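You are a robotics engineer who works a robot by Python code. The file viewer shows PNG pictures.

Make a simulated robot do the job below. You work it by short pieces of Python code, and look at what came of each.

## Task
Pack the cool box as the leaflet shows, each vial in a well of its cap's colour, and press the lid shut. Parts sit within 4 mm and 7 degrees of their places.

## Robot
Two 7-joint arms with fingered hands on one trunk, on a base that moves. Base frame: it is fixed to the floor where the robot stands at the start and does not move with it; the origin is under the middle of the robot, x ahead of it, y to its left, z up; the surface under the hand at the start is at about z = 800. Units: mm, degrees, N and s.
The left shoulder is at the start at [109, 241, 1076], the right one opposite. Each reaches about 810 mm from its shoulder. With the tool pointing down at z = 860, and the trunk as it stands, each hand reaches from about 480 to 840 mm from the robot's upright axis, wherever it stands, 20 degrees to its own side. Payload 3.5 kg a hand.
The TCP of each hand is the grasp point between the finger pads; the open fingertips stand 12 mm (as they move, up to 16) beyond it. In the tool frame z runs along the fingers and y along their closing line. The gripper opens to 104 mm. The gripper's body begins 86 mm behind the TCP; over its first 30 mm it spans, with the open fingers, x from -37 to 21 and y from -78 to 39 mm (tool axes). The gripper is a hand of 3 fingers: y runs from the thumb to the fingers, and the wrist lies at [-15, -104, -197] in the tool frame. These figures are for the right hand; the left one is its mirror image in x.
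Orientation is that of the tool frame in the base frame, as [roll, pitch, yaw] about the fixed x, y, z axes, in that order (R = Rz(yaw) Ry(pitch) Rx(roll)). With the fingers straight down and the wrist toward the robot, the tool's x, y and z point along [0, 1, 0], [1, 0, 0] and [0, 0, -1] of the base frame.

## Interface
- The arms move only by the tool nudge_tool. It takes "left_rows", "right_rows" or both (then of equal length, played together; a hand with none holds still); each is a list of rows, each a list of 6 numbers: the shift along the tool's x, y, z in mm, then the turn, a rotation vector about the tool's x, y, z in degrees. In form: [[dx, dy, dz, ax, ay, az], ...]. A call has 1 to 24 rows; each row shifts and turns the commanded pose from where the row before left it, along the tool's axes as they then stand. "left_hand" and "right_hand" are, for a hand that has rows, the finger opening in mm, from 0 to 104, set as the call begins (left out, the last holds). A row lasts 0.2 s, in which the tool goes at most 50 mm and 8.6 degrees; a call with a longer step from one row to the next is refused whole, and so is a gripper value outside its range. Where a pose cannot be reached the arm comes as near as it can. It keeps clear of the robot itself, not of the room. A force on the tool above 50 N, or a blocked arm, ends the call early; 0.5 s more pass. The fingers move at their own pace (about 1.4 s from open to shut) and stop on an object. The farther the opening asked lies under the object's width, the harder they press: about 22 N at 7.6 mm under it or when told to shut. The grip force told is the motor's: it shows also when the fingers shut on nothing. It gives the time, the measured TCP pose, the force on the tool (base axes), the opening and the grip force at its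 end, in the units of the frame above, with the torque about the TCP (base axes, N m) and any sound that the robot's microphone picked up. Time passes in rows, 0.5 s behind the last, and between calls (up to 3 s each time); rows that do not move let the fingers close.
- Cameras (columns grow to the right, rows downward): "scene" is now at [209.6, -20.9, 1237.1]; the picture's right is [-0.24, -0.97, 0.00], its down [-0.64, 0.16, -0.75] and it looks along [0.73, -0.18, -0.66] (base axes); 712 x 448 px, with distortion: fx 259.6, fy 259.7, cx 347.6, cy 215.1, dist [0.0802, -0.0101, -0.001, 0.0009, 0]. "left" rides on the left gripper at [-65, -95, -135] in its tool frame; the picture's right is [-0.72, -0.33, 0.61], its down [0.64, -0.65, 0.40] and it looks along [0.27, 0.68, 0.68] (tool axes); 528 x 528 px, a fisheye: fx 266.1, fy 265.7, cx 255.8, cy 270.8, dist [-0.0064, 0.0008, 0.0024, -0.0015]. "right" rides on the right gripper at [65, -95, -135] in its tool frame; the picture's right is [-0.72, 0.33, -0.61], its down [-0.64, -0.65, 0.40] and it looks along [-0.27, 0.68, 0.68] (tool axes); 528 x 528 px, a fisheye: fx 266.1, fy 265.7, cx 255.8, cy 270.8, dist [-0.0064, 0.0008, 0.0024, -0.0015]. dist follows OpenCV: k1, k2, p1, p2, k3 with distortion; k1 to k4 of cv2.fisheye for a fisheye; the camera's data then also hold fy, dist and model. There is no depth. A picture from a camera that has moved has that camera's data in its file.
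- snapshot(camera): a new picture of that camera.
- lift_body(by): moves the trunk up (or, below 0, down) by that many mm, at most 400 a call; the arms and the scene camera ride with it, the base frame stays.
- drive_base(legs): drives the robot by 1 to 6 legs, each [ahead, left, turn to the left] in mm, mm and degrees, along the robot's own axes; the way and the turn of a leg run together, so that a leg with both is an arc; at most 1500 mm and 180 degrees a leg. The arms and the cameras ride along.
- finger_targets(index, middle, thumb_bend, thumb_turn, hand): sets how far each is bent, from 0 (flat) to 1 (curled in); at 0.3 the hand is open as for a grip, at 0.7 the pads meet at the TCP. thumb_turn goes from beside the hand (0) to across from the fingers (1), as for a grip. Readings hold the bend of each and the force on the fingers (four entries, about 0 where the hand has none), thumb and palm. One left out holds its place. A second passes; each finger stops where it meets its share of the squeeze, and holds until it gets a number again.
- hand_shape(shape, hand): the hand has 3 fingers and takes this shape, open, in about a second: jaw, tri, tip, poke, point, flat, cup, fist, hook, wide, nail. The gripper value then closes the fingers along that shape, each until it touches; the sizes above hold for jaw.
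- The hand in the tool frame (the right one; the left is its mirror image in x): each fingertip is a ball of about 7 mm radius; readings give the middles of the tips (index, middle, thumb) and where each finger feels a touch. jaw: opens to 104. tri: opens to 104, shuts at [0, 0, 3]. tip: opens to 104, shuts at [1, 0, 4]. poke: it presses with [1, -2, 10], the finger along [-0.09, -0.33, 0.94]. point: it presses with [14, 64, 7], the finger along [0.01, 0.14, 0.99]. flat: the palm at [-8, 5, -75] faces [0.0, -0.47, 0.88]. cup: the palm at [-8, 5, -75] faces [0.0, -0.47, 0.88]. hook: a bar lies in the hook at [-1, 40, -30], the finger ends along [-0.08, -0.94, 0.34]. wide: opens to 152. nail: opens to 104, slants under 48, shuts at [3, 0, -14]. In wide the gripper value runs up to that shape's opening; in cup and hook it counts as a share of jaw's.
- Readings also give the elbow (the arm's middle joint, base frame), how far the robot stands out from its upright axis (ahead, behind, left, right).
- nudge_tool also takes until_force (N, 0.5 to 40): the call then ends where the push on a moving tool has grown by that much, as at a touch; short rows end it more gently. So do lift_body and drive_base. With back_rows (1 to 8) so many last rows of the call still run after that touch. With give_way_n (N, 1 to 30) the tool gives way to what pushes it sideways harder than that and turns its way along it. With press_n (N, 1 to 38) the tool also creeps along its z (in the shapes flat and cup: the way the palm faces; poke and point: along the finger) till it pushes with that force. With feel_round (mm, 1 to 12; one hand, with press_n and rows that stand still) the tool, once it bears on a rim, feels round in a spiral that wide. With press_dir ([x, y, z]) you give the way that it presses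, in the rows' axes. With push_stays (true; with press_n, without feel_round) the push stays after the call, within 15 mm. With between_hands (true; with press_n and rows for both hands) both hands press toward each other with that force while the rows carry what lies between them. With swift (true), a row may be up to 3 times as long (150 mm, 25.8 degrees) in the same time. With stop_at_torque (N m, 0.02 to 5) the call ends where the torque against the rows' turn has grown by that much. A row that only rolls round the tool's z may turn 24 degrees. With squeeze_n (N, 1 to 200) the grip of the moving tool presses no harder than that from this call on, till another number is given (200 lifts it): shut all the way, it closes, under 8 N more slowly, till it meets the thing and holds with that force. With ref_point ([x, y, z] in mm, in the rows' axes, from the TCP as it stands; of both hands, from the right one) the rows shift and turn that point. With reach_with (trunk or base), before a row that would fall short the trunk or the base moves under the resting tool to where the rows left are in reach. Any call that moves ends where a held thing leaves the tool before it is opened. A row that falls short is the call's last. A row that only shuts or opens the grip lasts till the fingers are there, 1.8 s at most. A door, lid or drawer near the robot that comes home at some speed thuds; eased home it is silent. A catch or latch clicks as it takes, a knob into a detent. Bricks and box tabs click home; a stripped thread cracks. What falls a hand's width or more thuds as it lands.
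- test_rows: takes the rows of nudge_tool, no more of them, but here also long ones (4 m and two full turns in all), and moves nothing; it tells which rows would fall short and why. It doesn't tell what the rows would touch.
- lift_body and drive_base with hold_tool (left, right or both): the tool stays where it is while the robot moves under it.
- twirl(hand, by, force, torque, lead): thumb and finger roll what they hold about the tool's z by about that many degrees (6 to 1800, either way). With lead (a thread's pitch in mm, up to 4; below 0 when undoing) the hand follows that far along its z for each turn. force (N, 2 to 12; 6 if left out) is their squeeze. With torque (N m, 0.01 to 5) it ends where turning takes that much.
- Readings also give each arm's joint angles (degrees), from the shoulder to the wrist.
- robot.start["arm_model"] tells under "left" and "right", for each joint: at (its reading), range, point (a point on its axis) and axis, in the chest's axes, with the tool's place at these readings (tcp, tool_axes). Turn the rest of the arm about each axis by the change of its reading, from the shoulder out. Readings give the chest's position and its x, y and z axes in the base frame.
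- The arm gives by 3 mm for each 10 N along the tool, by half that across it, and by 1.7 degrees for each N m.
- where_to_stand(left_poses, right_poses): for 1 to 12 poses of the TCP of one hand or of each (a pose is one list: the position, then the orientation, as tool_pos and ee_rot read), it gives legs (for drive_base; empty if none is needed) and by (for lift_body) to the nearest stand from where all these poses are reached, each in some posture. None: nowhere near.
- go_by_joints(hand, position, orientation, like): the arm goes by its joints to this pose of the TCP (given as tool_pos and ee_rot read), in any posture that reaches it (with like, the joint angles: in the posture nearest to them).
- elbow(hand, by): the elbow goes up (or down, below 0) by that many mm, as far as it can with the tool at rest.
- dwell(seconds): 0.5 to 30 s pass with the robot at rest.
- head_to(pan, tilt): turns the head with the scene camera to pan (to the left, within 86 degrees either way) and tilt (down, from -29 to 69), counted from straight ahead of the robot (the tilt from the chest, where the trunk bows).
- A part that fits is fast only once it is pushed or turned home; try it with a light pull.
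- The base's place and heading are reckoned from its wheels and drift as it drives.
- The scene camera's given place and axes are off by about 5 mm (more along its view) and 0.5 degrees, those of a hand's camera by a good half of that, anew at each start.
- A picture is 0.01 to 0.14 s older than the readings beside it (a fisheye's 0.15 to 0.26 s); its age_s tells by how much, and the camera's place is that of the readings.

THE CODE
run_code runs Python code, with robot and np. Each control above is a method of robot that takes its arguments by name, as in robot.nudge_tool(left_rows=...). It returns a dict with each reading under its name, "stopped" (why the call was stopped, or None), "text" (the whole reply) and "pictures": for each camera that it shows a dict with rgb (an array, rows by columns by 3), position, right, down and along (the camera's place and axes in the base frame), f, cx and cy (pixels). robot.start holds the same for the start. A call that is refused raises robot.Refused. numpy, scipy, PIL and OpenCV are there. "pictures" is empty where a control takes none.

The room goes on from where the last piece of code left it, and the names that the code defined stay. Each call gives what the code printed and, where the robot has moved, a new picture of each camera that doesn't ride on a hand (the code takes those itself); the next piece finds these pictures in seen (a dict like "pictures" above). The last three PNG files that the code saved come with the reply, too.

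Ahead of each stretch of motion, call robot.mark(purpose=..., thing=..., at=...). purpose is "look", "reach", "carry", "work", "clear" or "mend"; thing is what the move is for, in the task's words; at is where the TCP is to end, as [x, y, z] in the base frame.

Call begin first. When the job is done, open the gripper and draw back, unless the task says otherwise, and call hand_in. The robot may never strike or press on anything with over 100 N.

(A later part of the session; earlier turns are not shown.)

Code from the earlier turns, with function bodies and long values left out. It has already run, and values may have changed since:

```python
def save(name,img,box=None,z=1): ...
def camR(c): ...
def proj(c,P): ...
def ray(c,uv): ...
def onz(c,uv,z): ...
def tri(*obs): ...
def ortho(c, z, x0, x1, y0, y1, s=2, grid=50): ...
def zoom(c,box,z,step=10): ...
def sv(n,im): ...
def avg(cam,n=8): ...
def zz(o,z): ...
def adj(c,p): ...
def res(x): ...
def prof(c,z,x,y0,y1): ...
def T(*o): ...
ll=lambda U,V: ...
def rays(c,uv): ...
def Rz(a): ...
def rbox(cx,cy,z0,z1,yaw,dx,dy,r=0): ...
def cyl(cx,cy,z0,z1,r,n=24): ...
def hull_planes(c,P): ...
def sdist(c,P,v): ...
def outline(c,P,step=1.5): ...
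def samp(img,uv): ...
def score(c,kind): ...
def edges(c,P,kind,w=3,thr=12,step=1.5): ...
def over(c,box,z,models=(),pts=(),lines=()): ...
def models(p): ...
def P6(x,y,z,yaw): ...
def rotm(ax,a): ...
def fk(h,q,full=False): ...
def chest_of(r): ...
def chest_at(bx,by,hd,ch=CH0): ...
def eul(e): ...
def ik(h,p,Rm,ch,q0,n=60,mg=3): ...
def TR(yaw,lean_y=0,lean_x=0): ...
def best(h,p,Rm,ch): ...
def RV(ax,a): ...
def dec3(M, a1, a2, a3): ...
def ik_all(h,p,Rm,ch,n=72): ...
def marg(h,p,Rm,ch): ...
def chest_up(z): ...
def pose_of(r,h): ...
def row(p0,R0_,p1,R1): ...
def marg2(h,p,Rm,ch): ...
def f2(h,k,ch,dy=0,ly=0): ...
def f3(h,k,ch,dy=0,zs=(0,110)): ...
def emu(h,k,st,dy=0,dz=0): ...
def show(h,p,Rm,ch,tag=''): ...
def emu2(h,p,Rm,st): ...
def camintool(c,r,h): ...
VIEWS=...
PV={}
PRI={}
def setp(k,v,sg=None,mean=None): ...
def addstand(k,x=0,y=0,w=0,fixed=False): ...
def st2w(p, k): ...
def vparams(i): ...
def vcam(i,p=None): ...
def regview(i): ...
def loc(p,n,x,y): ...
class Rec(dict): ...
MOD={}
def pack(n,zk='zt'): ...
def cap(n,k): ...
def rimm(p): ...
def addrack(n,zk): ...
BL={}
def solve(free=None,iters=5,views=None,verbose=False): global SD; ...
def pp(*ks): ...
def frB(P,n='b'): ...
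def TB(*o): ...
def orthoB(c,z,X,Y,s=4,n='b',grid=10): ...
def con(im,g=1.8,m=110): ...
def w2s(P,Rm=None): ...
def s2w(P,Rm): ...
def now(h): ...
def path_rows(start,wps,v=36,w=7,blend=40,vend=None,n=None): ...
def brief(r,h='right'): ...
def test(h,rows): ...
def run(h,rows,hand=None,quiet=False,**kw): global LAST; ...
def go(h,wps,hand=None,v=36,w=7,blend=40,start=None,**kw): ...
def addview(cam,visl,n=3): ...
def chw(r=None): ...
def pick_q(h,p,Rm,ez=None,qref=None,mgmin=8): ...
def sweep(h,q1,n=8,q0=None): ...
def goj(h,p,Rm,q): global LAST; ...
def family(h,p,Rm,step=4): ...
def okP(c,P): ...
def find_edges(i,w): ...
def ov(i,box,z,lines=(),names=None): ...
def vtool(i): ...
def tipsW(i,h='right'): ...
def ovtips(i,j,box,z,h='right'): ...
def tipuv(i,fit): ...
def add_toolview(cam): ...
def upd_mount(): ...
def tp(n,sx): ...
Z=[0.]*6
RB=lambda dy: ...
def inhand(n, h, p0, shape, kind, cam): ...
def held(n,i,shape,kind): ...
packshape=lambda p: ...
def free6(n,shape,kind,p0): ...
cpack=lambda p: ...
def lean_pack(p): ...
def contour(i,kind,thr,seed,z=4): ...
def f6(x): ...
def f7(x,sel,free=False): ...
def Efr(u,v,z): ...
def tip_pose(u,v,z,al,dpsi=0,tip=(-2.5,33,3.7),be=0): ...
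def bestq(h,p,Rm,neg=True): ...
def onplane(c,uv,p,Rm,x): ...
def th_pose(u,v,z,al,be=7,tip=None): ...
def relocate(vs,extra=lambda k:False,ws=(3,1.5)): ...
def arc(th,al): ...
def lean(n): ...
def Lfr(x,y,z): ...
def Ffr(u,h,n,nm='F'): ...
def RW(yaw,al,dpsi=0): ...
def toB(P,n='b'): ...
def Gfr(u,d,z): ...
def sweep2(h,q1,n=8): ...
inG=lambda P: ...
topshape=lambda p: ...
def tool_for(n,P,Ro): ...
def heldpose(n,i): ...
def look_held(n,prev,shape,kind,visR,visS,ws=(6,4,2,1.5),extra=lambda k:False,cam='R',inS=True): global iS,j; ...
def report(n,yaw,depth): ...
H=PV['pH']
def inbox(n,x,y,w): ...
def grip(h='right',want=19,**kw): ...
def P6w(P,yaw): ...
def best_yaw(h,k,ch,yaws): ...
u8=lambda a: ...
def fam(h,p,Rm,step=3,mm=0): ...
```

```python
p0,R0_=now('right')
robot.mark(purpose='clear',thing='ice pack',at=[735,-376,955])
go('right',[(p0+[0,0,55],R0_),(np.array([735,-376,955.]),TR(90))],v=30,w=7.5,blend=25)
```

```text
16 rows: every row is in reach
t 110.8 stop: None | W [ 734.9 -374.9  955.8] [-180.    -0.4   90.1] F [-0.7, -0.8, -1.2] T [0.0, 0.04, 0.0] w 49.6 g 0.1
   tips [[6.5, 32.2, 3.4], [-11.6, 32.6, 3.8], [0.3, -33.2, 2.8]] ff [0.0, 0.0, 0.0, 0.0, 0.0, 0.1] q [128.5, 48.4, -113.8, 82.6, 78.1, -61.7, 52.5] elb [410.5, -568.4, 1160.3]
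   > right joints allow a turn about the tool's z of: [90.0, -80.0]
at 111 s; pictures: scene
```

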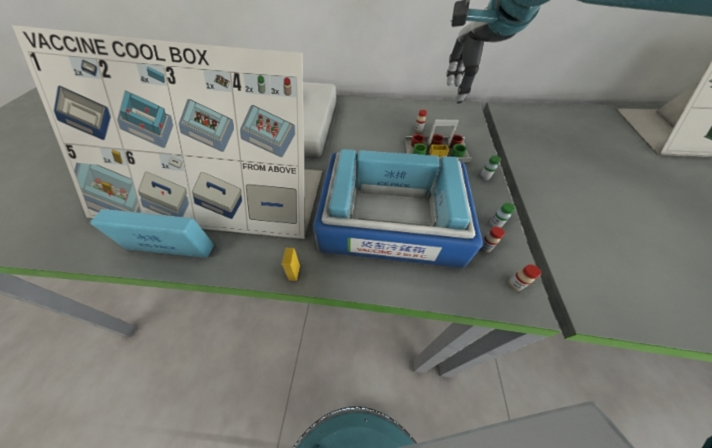

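```python
pp('Dx','Dy','Dw')
robot.mark(purpose='reach',thing='ice pack',at=[436,160,868])
go('left',[(np.array([440,157.3,1010.]),TR(84.9)),(np.array([436.5,157.3,925.]),TR(84.9))],hand=46,v=38,w=7,blend=70)
```

```text
Dx=436.5(0.0) Dy=157.3(0.0) Dw=84.9(0.0)
13 rows: every row is in reach
t 114.5 stop: None | W [437.4 157.7 924.8] [-179.9   -0.2   84.8] F [0.1, 0.3, -0.4] T [-0.01, 0.0, 0.03] w 46.2 g 0.1
   tips [[-6.0, 30.7, 3.8], [11.3, 29.7, 3.9], [0.0, -30.4, 3.0]] ff [0.1, 0.0, 0.0, 0.0, 0.0, 0.0] q [99.2, 68.2, -74.8, 124.9, 71.5, -70.6, 39.6] elb [116.5, 348.3, 1071.2]
   > left joints allow a turn about the tool's z of: [200.0, -150.0]
at 114 s; pictures: scene
```

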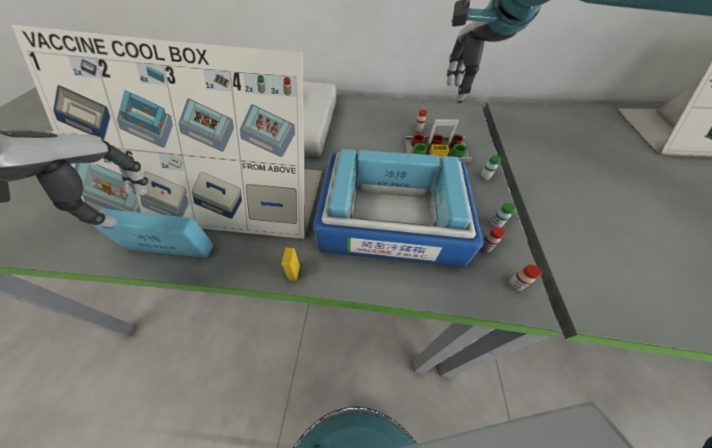

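```python
iL=addview('L',['b','w','D','g']); iS=addview('S',['b','w','g','v3','v4','v5','v2','D'])
sv('a.png',ov(iL,(0,0,528,528),2))
print(MOD['D'][1], [ (k,PRI.get(k)) for k in ('L0','L1','L2','L3','L4','L5','Dx','Dy','Dw')]); pp('L0','L1','L2','L3','L4','L5','R0','R1','R2','R3','R4','R5')
print([(i,v['cam'],v['st']) for i,v in enumerate(VIEWS)])
```

```text
cyan [('L0', (0.0, 1.7)), ('L1', (0.0, 1.7)), ('L2', (0.0, 3)), ('L3', (0.0, 0.2)), ('L4', (0.0, 0.2)), ('L5', (0.0, 0.2)), ('Dx', (434.43762922714683, 30)), ('Dy', (154.84388610801457, 30)), ('Dw', (84.69279391705763, 30))]
L0=0.48(0.00) L1=3.47(0.00) L2=4.48(0.00) L3=0.26(0.00) L4=0.11(0.00) L5=0.08(0.00) R0=1.83(0.00) R1=1.55(0.00) R2=9.6(0.0) R3=0.02(0.00) R4=0.08(0.00) R5=-0.13(0.00)
[(0, 'S', 0), (1, 'R', 0), (2, 'L', 0), (3, 'S', 1), (4, 'R', 1), (5, 'L', 1), (6, 'R', 1), (7, 'S', 1), (8, 'R', 1), (9, 'L', 1), (10, 'R', 1), (11, 'R', 1), (12, 'R', 1), (13, 'S', 1), (14, 'L', 1), (15, 'R', 1), (16, 'S', 1), (17, 'R', 1), (18, 'S', 1), (19, 'R', 1), (20, 'S', 1), (21, 'L', 1), (22, 'R', 1), (23, 'S', 1), (24, 'R', 1), (25, 'R', 1), (26, 'S', 1), (27, 'L', 1), (28, 'R', 1), (29, 'S', 1), (30, 'R', 1), (31, 'R', 1), (32, 'R', 1), (33, 'S', 1), (34, 'R', 1), (35, 'S', 1), (36, 'R', 1), (37, 'S', 1), (38, 'R', 1), (39, 'R', 1), (40, 'S', 1), (41, 'R', 1), (42, 'S', 1), (43, 'R', 1), (44, 'S', 1), (45, 'R', 1), (46, 'S', 1), (47, 'R', 1), (48, 'S', 1), (49, 'R', 1), (50, 'S', 1), (51, 'R', 1), (52, 'S', 1), (53, 'R', 1), (54, 'S', 1), (55, 'R', 1), (56, 'S', 1), (57, 'R', 1), (58, 'S', 1), (59, 'R', 1), (60, 'S', 1), (61, 'S', 2), (62, 'R', 2), (63, 'L', 2), (64, 'R', 2), (65, 'S', 2), (66, 'L', 2), (67, 'S', 2)]
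at 114 s; pictures: a.png
```

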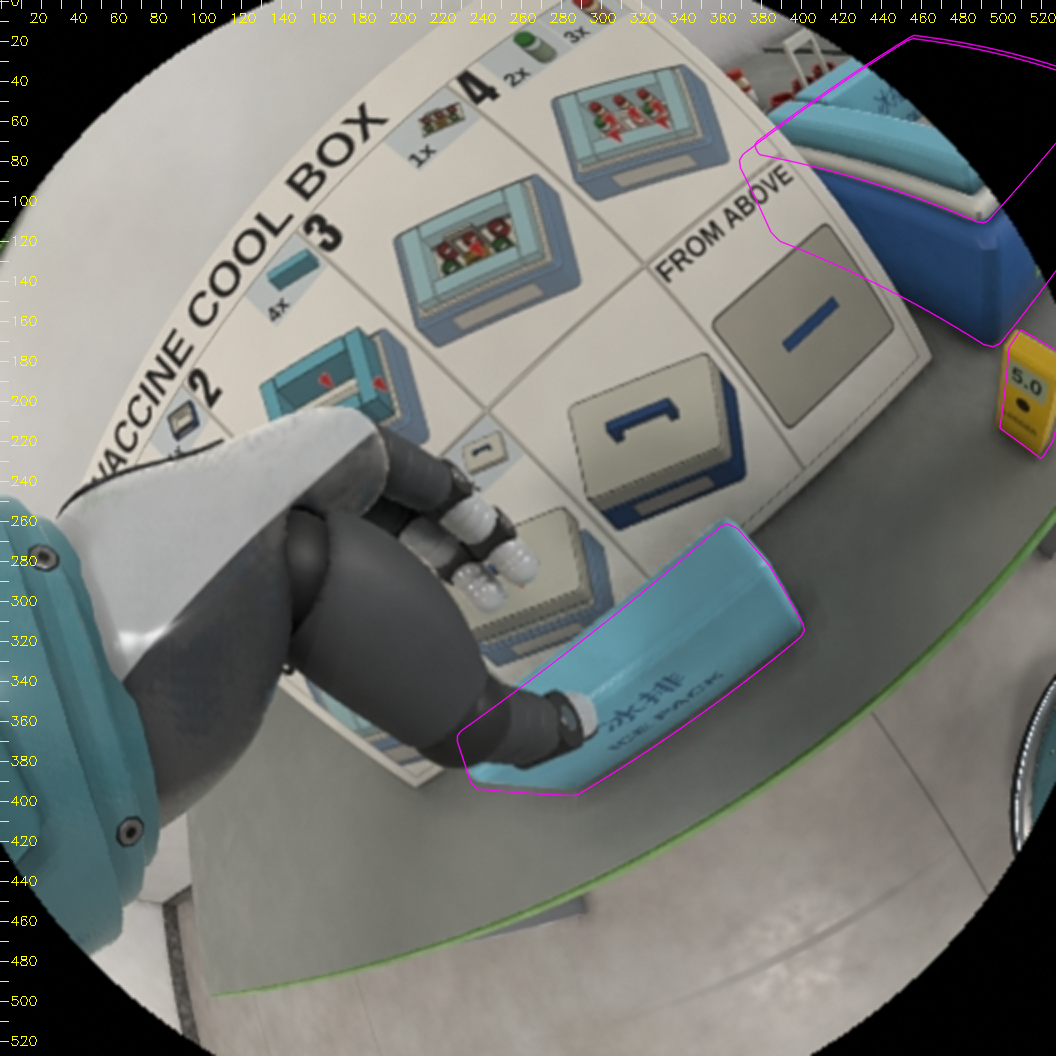

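```python
VIEWS[iL]['mask']=[(140,250,300,385)]
VIEWS[iL]['vis']=['b','w','D','g']
for w in (5,3,1.5):
    find_edges(iL,w); find_edges(iS,min(w,2))
    Ls=[i for i,v in enumerate(VIEWS) if v['cam']=='L']
    vs=[i for i in range(len(VIEWS)) if any(k[0]==i and k[1]=='D' for k in BL) or i in Ls]
    e=solve(lambda k:k in('Dx','Dy','Dw','L0','L1','L2','L3','L4','L5','gx','gy','gw') or any(k.startswith(f'n{i}_') for i in Ls+[iS]),3,views=vs)
print(e,vs); pp('Dx','Dy','Dw','L0','L1','L2','L3','L4','L5','gx','gy','gw'); pp(*[f'n{iL}_{a}' for a in range(6)])
print(vtool(iL)[0],now('left')[0])
sv('a.png',ov(iL,(200,120,528,420),3)); sv('b.png',ov(iS,(0,100,330,300),3))
```

```text
0.10927419001131322 [0, 2, 3, 5, 7, 9, 12, 13, 14, 15, 16, 18, 20, 21, 23, 26, 27, 29, 33, 35, 37, 40, 42, 44, 46, 48, 50, 52, 54, 56, 58, 60, 61, 63, 65, 66, 67]
Dx=436.5(0.0) Dy=157.0(0.1) Dw=84.9(0.0) L0=0.54(0.19) L1=3.82(0.22) L2=4.29(0.24) L3=0.24(0.03) L4=0.12(0.04) L5=0.10(0.03) gx=392.4(0.0) gy=-74.8(0.0) gw=-1.12(0.22)
n66_0=-0.41(0.28) n66_1=1.35(0.28) n66_2=-2.47(0.29) n66_3=0.05(0.05) n66_4=-0.04(0.05) n66_5=0.07(0.04)
[435.5 157.8 926.1] [437.4 157.7 924.8]
at 114 s; pictures: a.png, b.png
```

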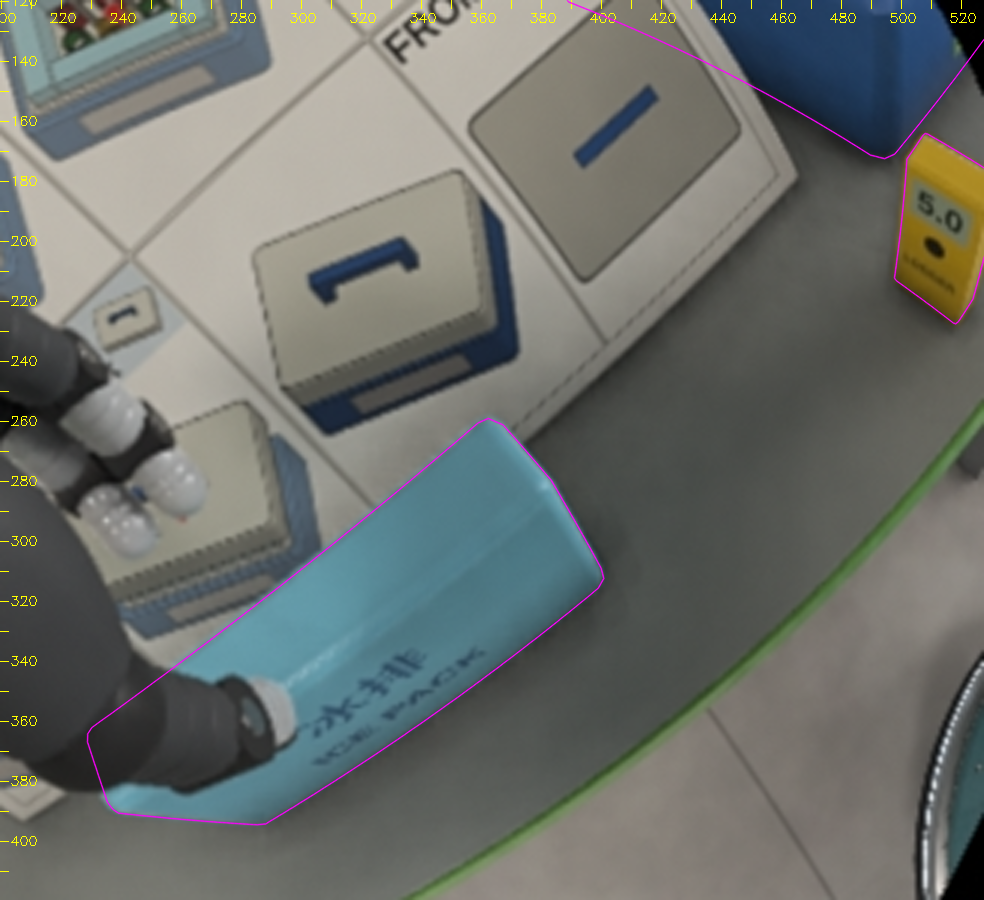

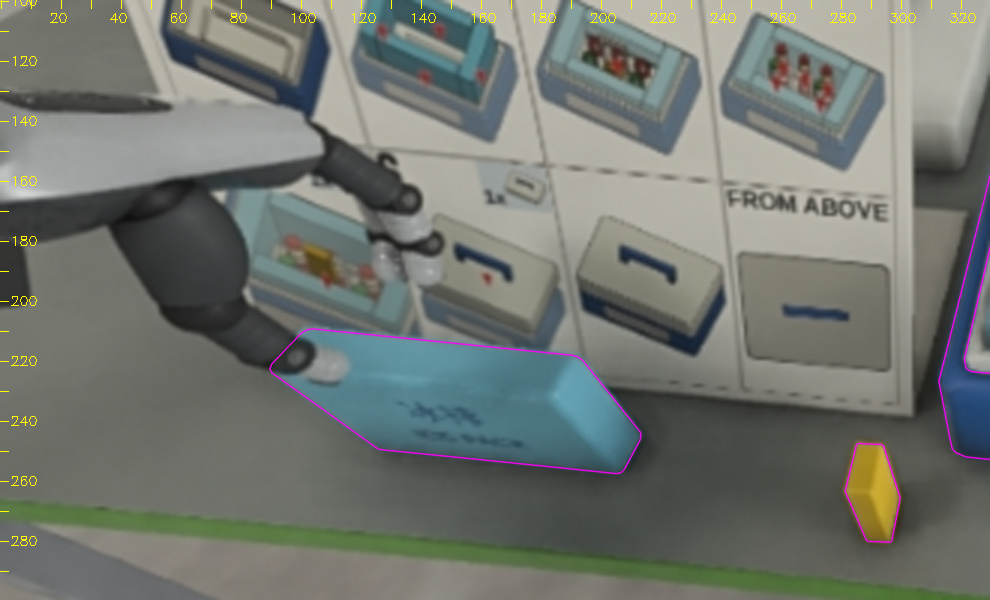

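```python
pa,Ra=vtool(iL); pb,Rb=now('left')
st=((pa+pb)/2*[1,1,0]+[0,0,pb[2]+.4],Ra)
go('left',[(np.array([436.5,157.0,868.]),TR(84.9))],v=18,w=3,start=st)
grip('left')
```

```text
6 rows: every row is in reach
t 116.0 stop: None | W [438.4 155.1 867. ] [179.7   0.2  84.8] F [-0.2, 0.1, -0.2] T [0.01, 0.03, -0.01] w 46.2 g 0.1
   tips [[-6.0, 30.7, 3.8], [11.3, 29.7, 3.9], [0.0, -30.4, 3.0]] ff [0.0, 0.0, 0.1, 0.0, 0.0, 0.1] q [91.2, 69.2, -77.9, 126.0, 62.3, -63.3, 42.3] elb [108.2, 344.8, 1054.8]
   > left joints allow a turn about the tool's z of: [200.0, -130.0]
t 117.5 stop: None | W [438.6 155.2 867.1] [179.7   0.2  84.8] F [-0.5, 0.0, 0.2] T [-0.01, 0.03, 0.01] w 28.0 g 22.4
   tips [[-5.4, 20.0, 4.0], [11.0, 21.0, 3.4], [0.3, -19.2, 1.7]] ff [9.3, 4.2, 0.1, 0.0, 12.9, 0.0] q [91.3, 69.2, -77.9, 126.0, 62.3, -63.3, 42.3] elb [108.2, 344.8, 1054.8]
   > left_touch: [[-6.4, 15.5, 4.0], [10.6, 16.3, 3.1], [0.4, -14.0, 1.9]]
   > left joints allow a turn about the tool's z of: [200.0, -130.0]
at 118 s; pictures: scene
```

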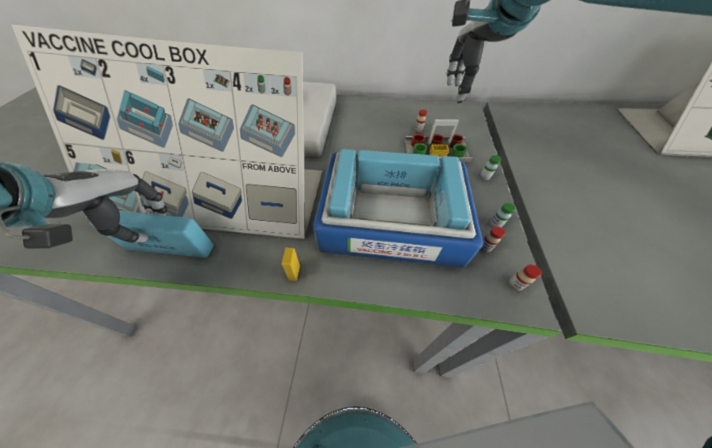

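```python
for a,v in enumerate([1.5,0,-17,0,0,0]): setp(f'hP{a}',v,3)
p0,R0_=now('left')
p,Rm=tool_for('hP',frB([-58.5,0,916+H]),RB(90))
robot.mark(purpose='carry',thing='ice pack',at=[float(x) for x in w2s(*tool_for('hP',frB([-61.3,0,833.5+H]),RB(90)))[0]])
rows=path_rows((p0,R0_),[(np.array([438,150,p[2]+4]),R0_),(p,Rm)],v=34,w=5,blend=75)
if test('left',rows): run('left',rows)
```

```text
17 rows: every row is in reach
t 121.4 stop: None | W [ 463.1 -244.7  984.5] [-180.    -0.1   85.4] F [-0.2, -1.1, -4.2] T [-0.01, -0.02, -0.01] w 24.4 g 21.7
   tips [[-5.7, 19.4, 4.1], [10.1, 20.5, 3.5], [-0.1, -20.5, 2.5]] ff [12.3, 6.2, 0.0, 0.0, 18.6, 0.0] q [122.6, -7.1, -85.3, 96.6, 71.3, -87.8, 86.5] elb [335.2, 55.4, 1173.4]
   > left_touch: [[-6.0, 15.4, 3.3], [11.7, 14.9, 4.3], [-0.2, -15.1, 2.9]]
   > left joints allow a turn about the tool's z of: [130.0, -40.0]
at 121 s; pictures: scene
```

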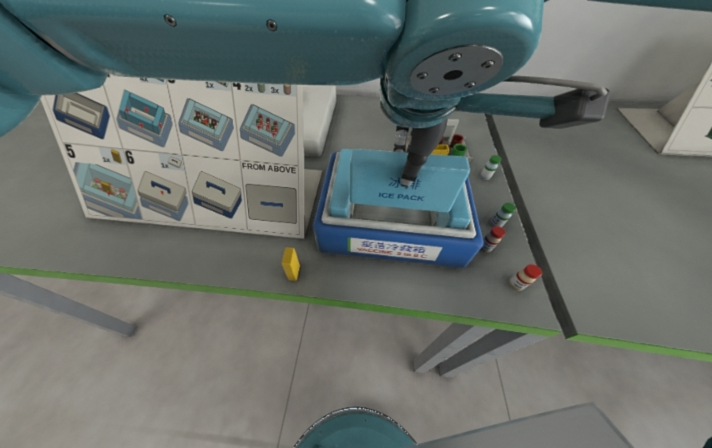

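```python
j=addview('L',['b','w','v2','v3','v4','v5']); iS=addview('S',['b','w','g','v3','v4','v5','v2'])
inhand('hP','left',[1.5,0,-17,0,0,0],None,None,None); MOD['hP']=held('hP',j,topshape,'cyan')
VIEWS[j]['vis'].append('hP'); VIEWS[iS]['vis'].append('hP')
e=relocate([j,iS],lambda k:k[:-1]=='hP',(6,4,2,1.5)); pp(*[f'hP{a}' for a in range(6)]); pp(*[f'n{j}_{a}' for a in range(6)])
print(e); report('hP',90,H); print(vtool(j)[0],now('left')[0])
sv('a.png',ov(j,(0,0,528,528),2)); sv('b.png',ov(iS,(290,70,560,290),4))
```

```text
hP0=0.79(0.28) hP1=-0.40(0.29) hP2=-15.2(0.3) hP3=-0.06(0.22) hP4=-0.23(0.28) hP5=0.81(0.20)
n68_0=-0.62(0.25) n68_1=-1.51(0.20) n68_2=0.17(0.20) n68_3=0.14(0.04) n68_4=0.09(0.04) n68_5=0.04(0.03)
0.1578018063203451
top [ -58.1    1.9 1000.4] bottom [-58.1   1.8 916. ] rot [-0.  -0.  -0.5]
[ 463.5 -244.8  985.2] [ 463.1 -244.7  984.5]
at 121 s; pictures: a.png, b.png
```

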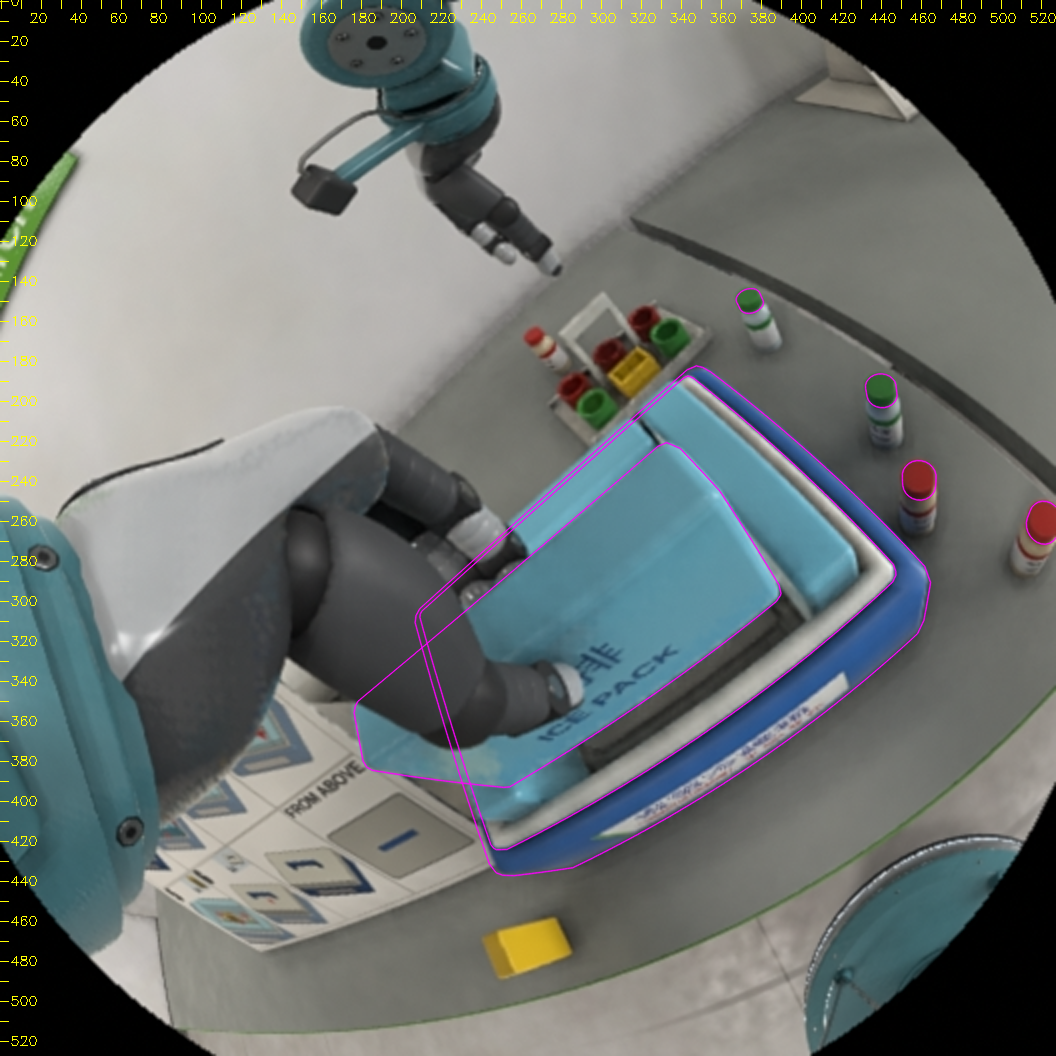

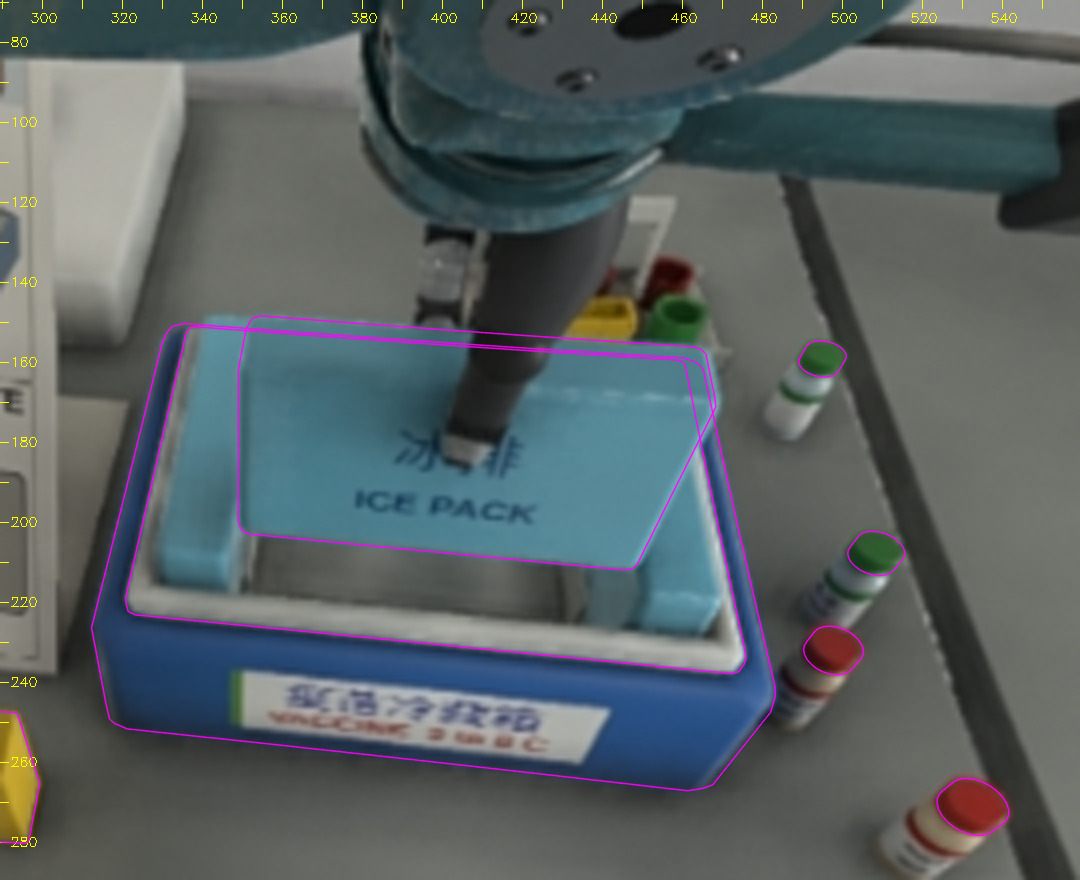

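```python
wps=[tool_for('hP',frB([x,0,z+H]),RB(90)) for x,z in ((-58.5,908),(-58.8,886),(-60,872),(-61.2,851),(-61.3,833.0))]
go('left',wps,v=6,w=2,blend=5,start=vtool(j),until_force=5)
```

```text
16 rows: every row is in reach
t 125.4 stop: None | W [ 459.3 -246.4  900.9] [180.   -0.1  85.9] F [-0.5, 0.5, -3.3] T [0.01, -0.02, -0.04] w 23.8 g 21.5
   tips [[-5.7, 19.4, 4.1], [11.5, 20.0, 4.3], [0.1, -19.4, 3.1]] ff [13.6, 5.7, 0.0, 0.1, 19.8, 0.0] q [113.6, -7.9, -92.9, 100.7, 61.0, -85.4, 93.3] elb [345.8, 55.7, 1122.1]
   > left_touch: [[-5.6, 14.8, 4.0], [11.2, 16.5, 3.5], [0.4, -14.7, 2.3]]
   > left joints allow a turn about the tool's z of: [140.0, -40.0]
at 125 s; pictures: scene
```

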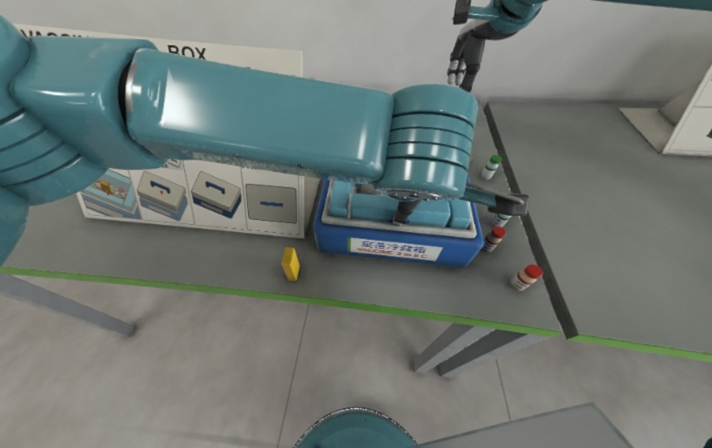

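```python
robot.mark(purpose='clear',thing='ice pack',at=[400,130,1170])
run('left',[Z,Z],hand=48)
p0,R0_=now('left')
rows=path_rows((p0,R0_),[(p0+[0,0,70],R0_),(np.array([400,130,1170.]),TR(95))],v=42,w=6,blend=45)
fam('left',[400,130,1170.],TR(95),4)
if test('left',rows): run('left',rows)
```

```text
t 127.0 stop: None | W [ 459.4 -246.4  900.9] [180.   -0.1  85.9] F [0.4, 1.2, 0.0] T [-0.02, -0.02, -0.02] w 47.2 g 0.0
   tips [[-6.4, 30.8, 3.9], [11.4, 30.0, 3.5], [0.0, -32.1, 2.8]] ff [0.0, 0.0, 0.0, 0.1, 0.1, 0.1] q [113.6, -8.0, -92.9, 100.6, 61.0, -85.4, 93.3] elb [347.0, 53.6, 1123.2]
   > left joints allow a turn about the tool's z of: [140.0, -40.0]
    [ 125.   48.  -54.  107.   90. -112.   49.] [ 188.  303. 1170.] 3
    [149.  54. -85. 107. 101. -95.  47.] [ 131.  306. 1218.] 19
    [ 125.   48.  -54.  107.  -90.  112. -131.] [ 188.  303. 1170.] 3
    [ 149.   54.  -85.  107.  -79.   95. -133.] [ 131.  306. 1218.] 19
    [ -55.  132.  126.  107.   90. -112.   49.] [ 188.  303. 1170.] 3
    [-31. 126.  95. 107. 101. -95.  47.] [ 131.  306. 1218.] 19
    [ -6. 129.  63. 107. 112. -79.  43.] [  79.  284. 1267.] 18
    [ 11. 139.  37. 107. 126. -65.  34.] [  40.  240. 1313.] 7
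    [ -50.  129.  119.  107.  -87.  108. -131.] [ 174.  306. 1181.] 7
    [ -25.  126.   87.  107.  -76.   91. -134.] [ 117.  303. 1230.] 21
    [  -1.  131.   55.  107.  -65.   75. -139.] [  68.  275. 1280.] 16
    [  14.  142.   33.  107.  -50.   61. -149.] [  33.  226. 1324.] 4
14 rows: every row is in reach
t 130.3 stop: None | W [ 399.   129.2 1172.5] [-179.9    0.    94.8] F [0.1, 0.3, 0.6] T [0.01, 0.01, 0.04] w 47.2 g 0.1
   tips [[-6.4, 30.8, 3.9], [11.4, 30.0, 3.5], [0.0, -32.1, 2.8]] ff [0.0, 0.0, 0.1, 0.0, 0.1, 0.0] q [133.4, 52.0, -65.9, 107.7, 94.6, -104.2, 48.6] elb [159.1, 309.0, 1193.1]
   > left joints allow a turn about the tool's z of: [110.0, -90.0]
at 130 s; pictures: scene
```

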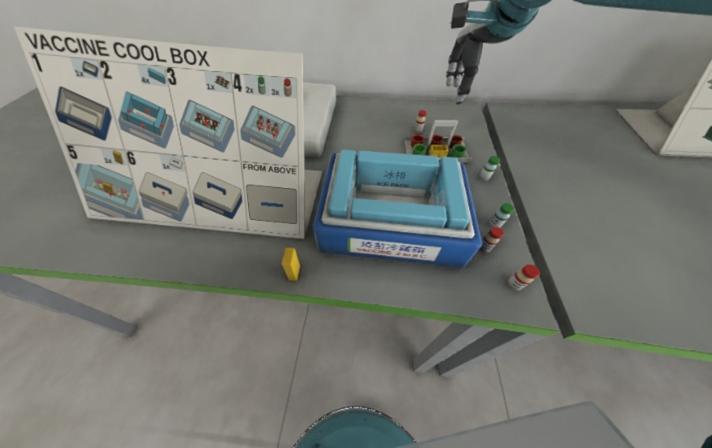

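```python
rk=['mGL','mGR','mRL','mRM','mRR','mY']
j=addview('R',['v1','l']); iS=addview('S',['b','w','g','v3','v4','v5','v2','v1']); iL=addview('L',['b','w','g'])
print(relocate([j,iS,iL]))
pp('mx','my','mw','kdx','kdy','kH','kR','kyX','kyY','khH','khZ','khX','khY')
inbox('PR',0,-94.5,0); inbox('PN',-61,0,90)
sv('a.png',ov(j,(0,0,528,528),2,names=rk+['mH','v1','l','b','w'])); sv('b.png',ov(iS,(290,70,560,290),4,names=['PL','PF','PR','PN']+rk)); sv('c.png',ov(iL,(0,0,528,528),2,names=['b','w','g']))
```

```text
0.1632685532026163
mx=736.3(0.0) my=-373.4(0.0) mw=-0.04(0.00) kdx=19.0(0.0) kdy=46.0(0.0) kH=25.4(0.0) kR=15.1(0.0) kyX=22.1(0.0) kyY=37.3(0.0) khH=83.6(0.0) khZ=12.3(0.0) khX=6.0(0.0) khY=51.2(0.0)
at 130 s; pictures: a.png, b.png, c.png
```

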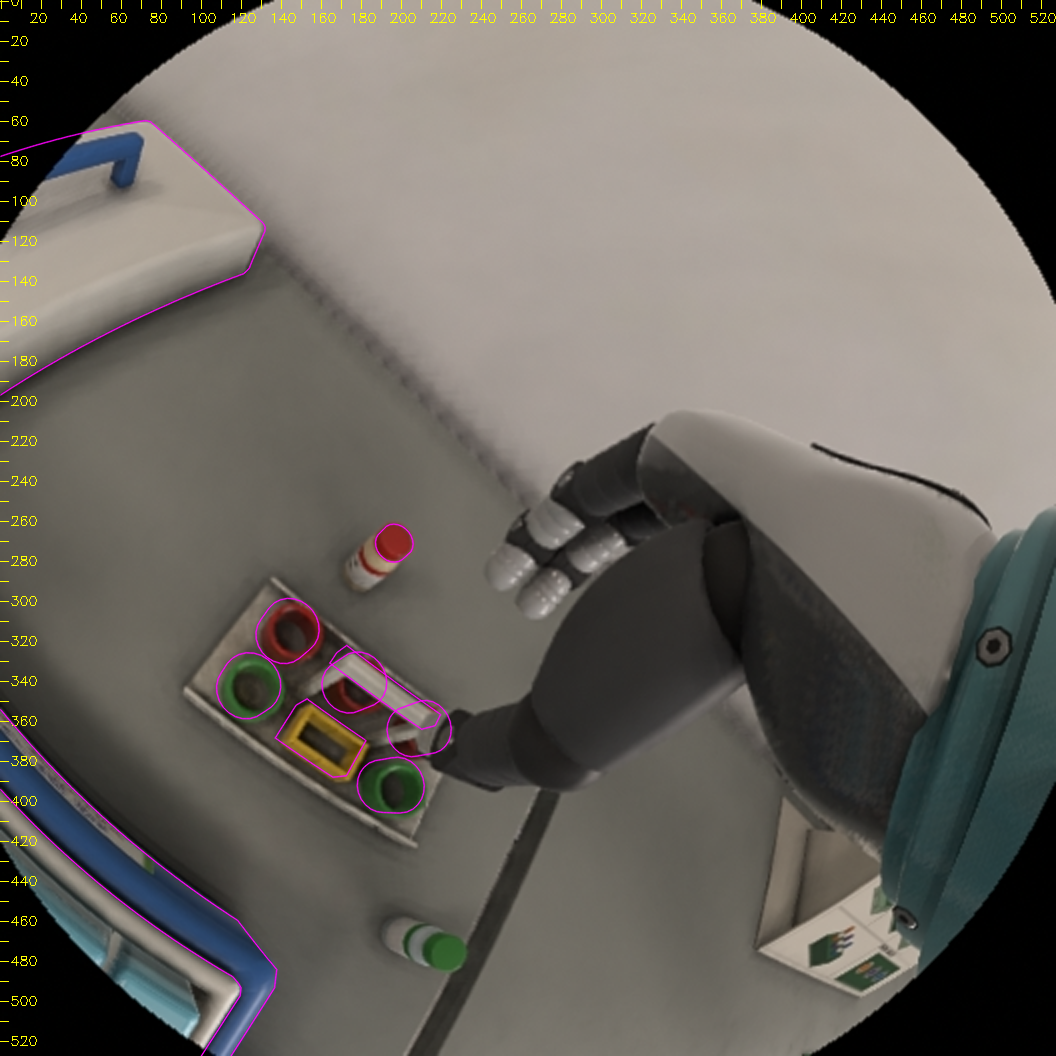

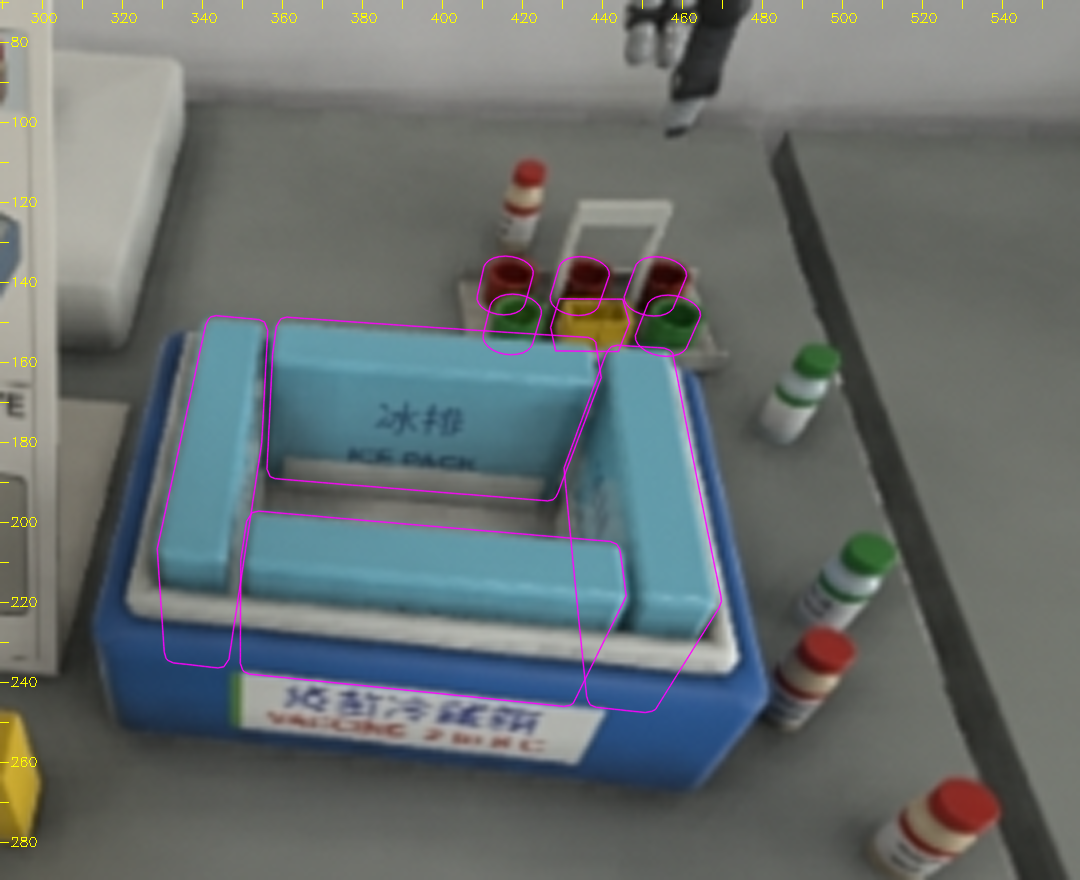

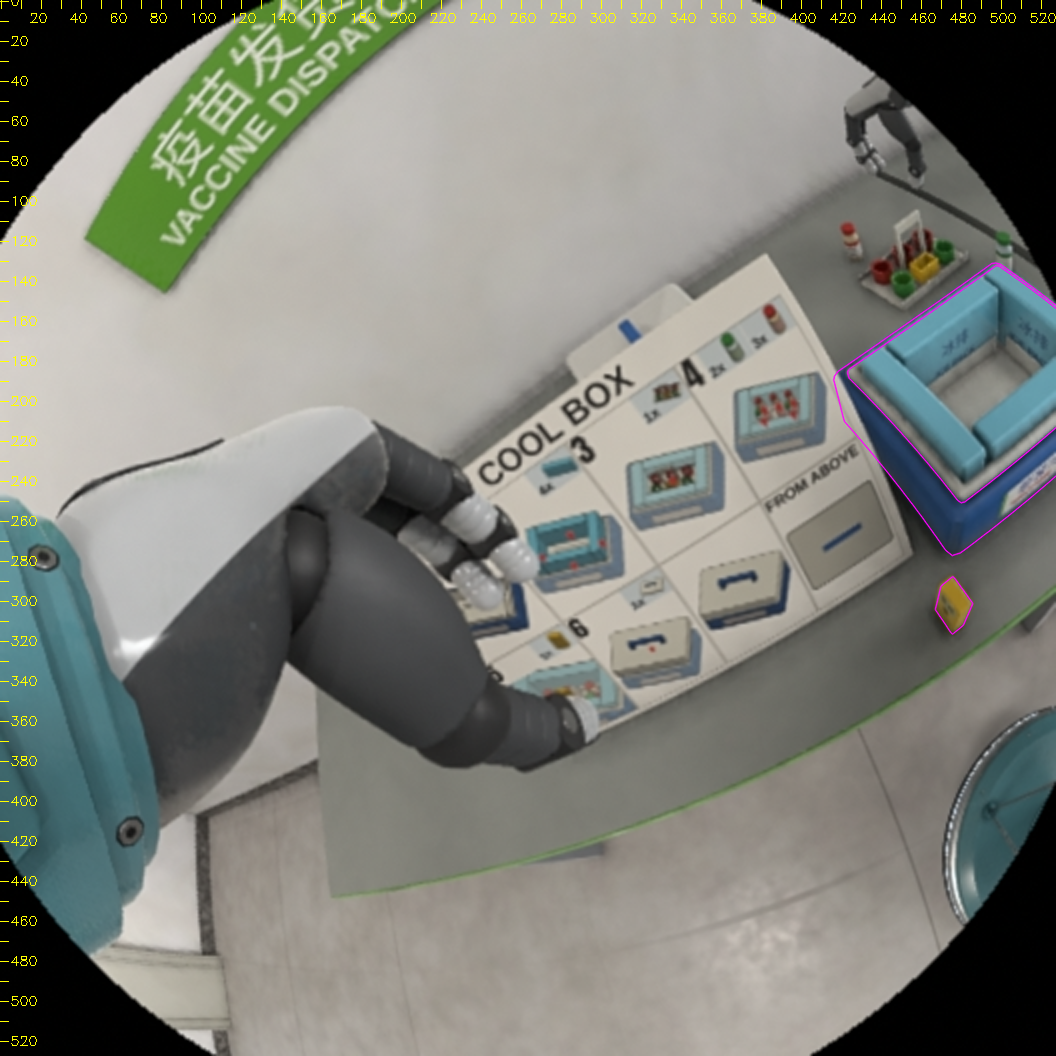

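```python
for k,v,sg in (('ox',736.5,10),('oy',-375.5,10),('ow',0,5)): setp(k,v,sg)
addrack('o','zt'); ro=['oGL','oGR','oRL','oRM','oRR','oY']
VIEWS[j]['vis']=['v1','l','b','w','v2','oGL','oGR','oRL','oY']; VIEWS[iS]['vis']+=['oGL','oGR','oRL','oRR','oY','oH']
VIEWS[64]['vis']+=['oGL','oGR','oRL','oRR','oY']; VIEWS[68]['vis']+=['oGL','oGR','oRL','oRR','oY']; VIEWS[62]['vis']+=['oGR','oRR','oY']
vs=[j,iS,62,64,68]
print(relocate(vs,lambda k:k in('ox','oy','ow'),(3,2,1.5))); pp('ox','oy','ow')
im=[ov(j,(80,270,250,440),6,names=ro+['oH']),ov(64,(230,380,360,510),7,names=ro+['oH']),ov(62,(110,330,240,460),7,names=ro+['oH'])]
sv('a.png',im[0]); sv('b.png',im[1]); sv('c.png',im[2])
```

```text
0.1685800686632445
ox=735.4(0.1) oy=-377.2(0.1) ow=-0.65(0.07)
at 130 s; pictures: a.png, b.png, c.png
```

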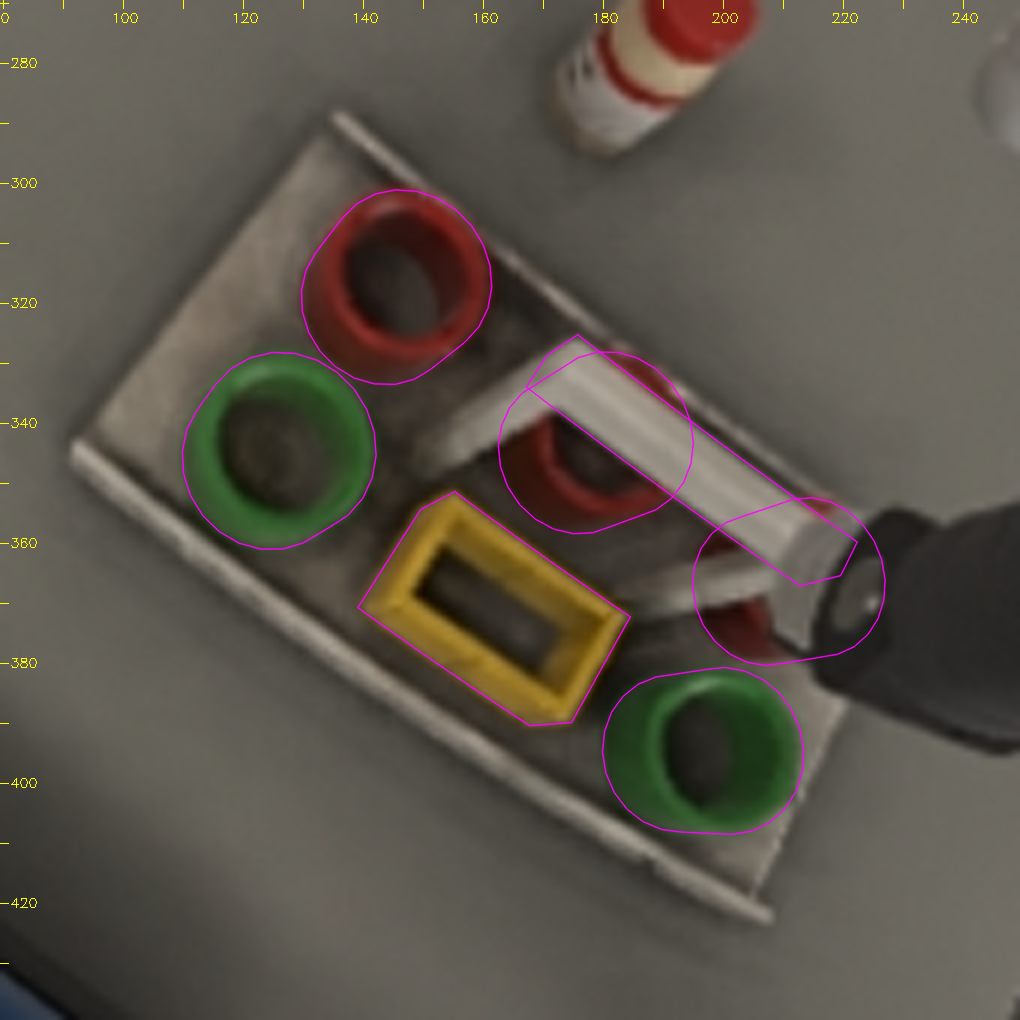

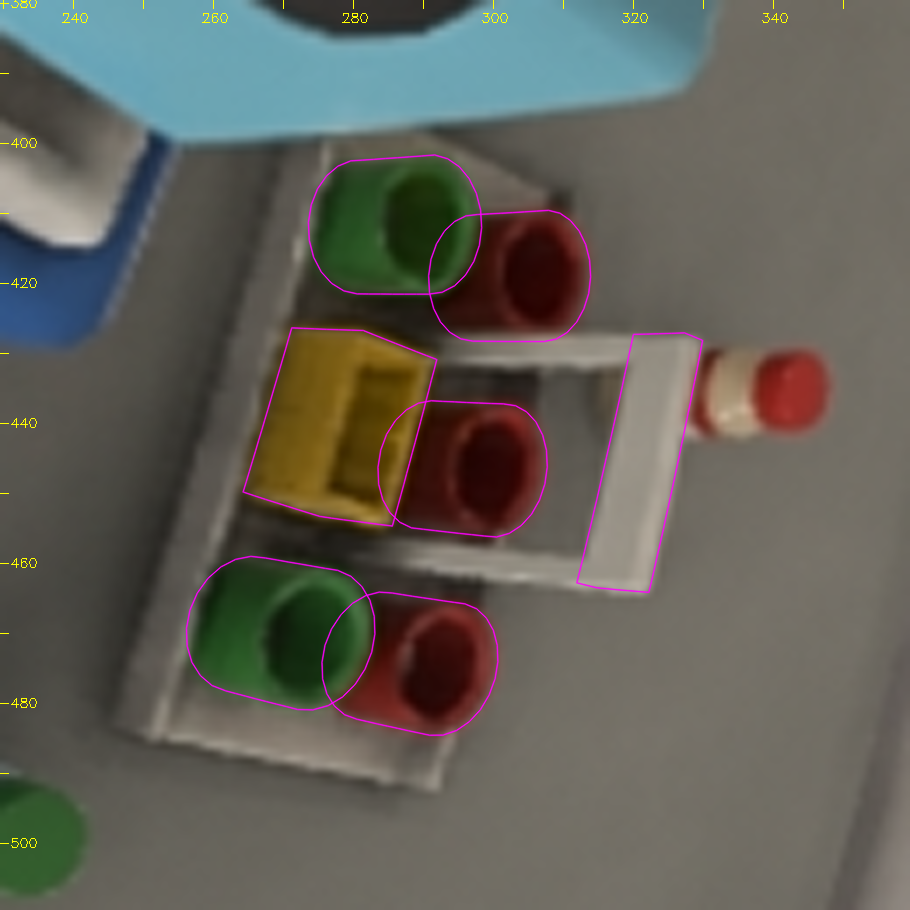

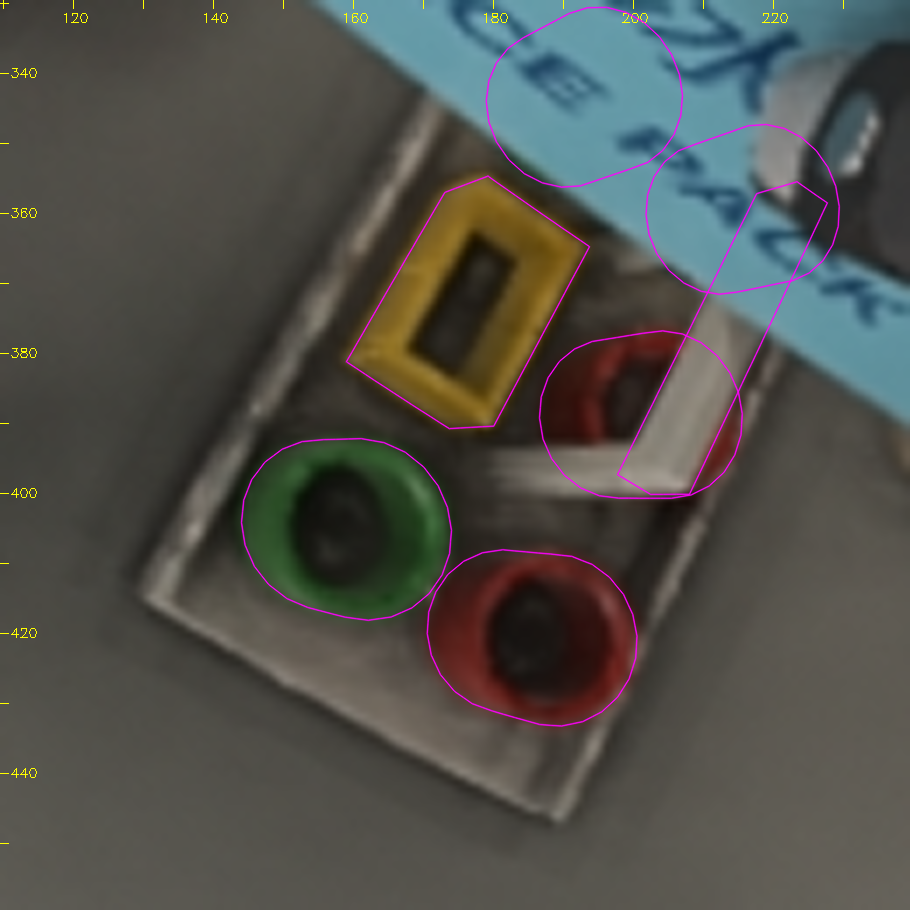

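```python
def toO(P): return (np.array(P)-[PV['ox'],PV['oy'],0])@Rz(PV['ow'])
px=lambda u,v,x0,y0,z:np.array([x0+u/z-.5,y0+v/z-.5])
P,r=tri((vcam(j),px(772,918,80,270,6)),(vcam(64),px(146,738,230,380,7)),(vcam(62),px(143,592,110,330,7))); print(toO(P),r)
P,r=tri((vcam(64),px(440,790,230,380,7)),(vcam(62),px(562,822,110,330,7))); print(toO(P),r)
for z in (812,816,820):
    print(z,[toO(onz(vcam(j),px(u,v,80,270,6),z)) for u,v in ((70,458),(80,440),(332,118),(342,108),(768,924),(775,912))])
print(toO(onz(vcam(64),px(112,722,230,380,7),800)))
sv('a.png',np.concatenate([con(orthoB(vcam(i),816,55,90,5,n='o'),1.8,95) for i in (j,62)],0))
```

```text
[-40.8 -74.3 811.5] [1.1 0.2 1.2]
[ 39.8 -73.9 814. ] [0. 0.]
812 [array([-42.1,  73.3, 812. ]), array([-38.6,  73.7, 812. ]), array([ 38.5,  74.1, 812. ]), array([ 41.4,  73.9, 812. ]), array([-41., -74., 812.]), array([-38.2, -74.3, 812. ])]
816 [array([-42.8,  73.1, 816. ]), array([-39.3,  73.5, 816. ]), array([ 36.6,  73.9, 816. ]), array([ 39.5,  73.7, 816. ]), array([-41.7, -72. , 816. ]), array([-39. , -72.3, 816. ])]
820 [array([-43.5,  72.9, 820. ]), array([-40.1,  73.3, 820. ]), array([ 34.7,  73.7, 820. ]), array([ 37.6,  73.5, 820. ]), array([-42.4, -70.1, 820. ]), array([-39.7, -70.3, 820. ])]
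[-40.6 -73.6 800. ]
at 130 s; pictures: a.png
```

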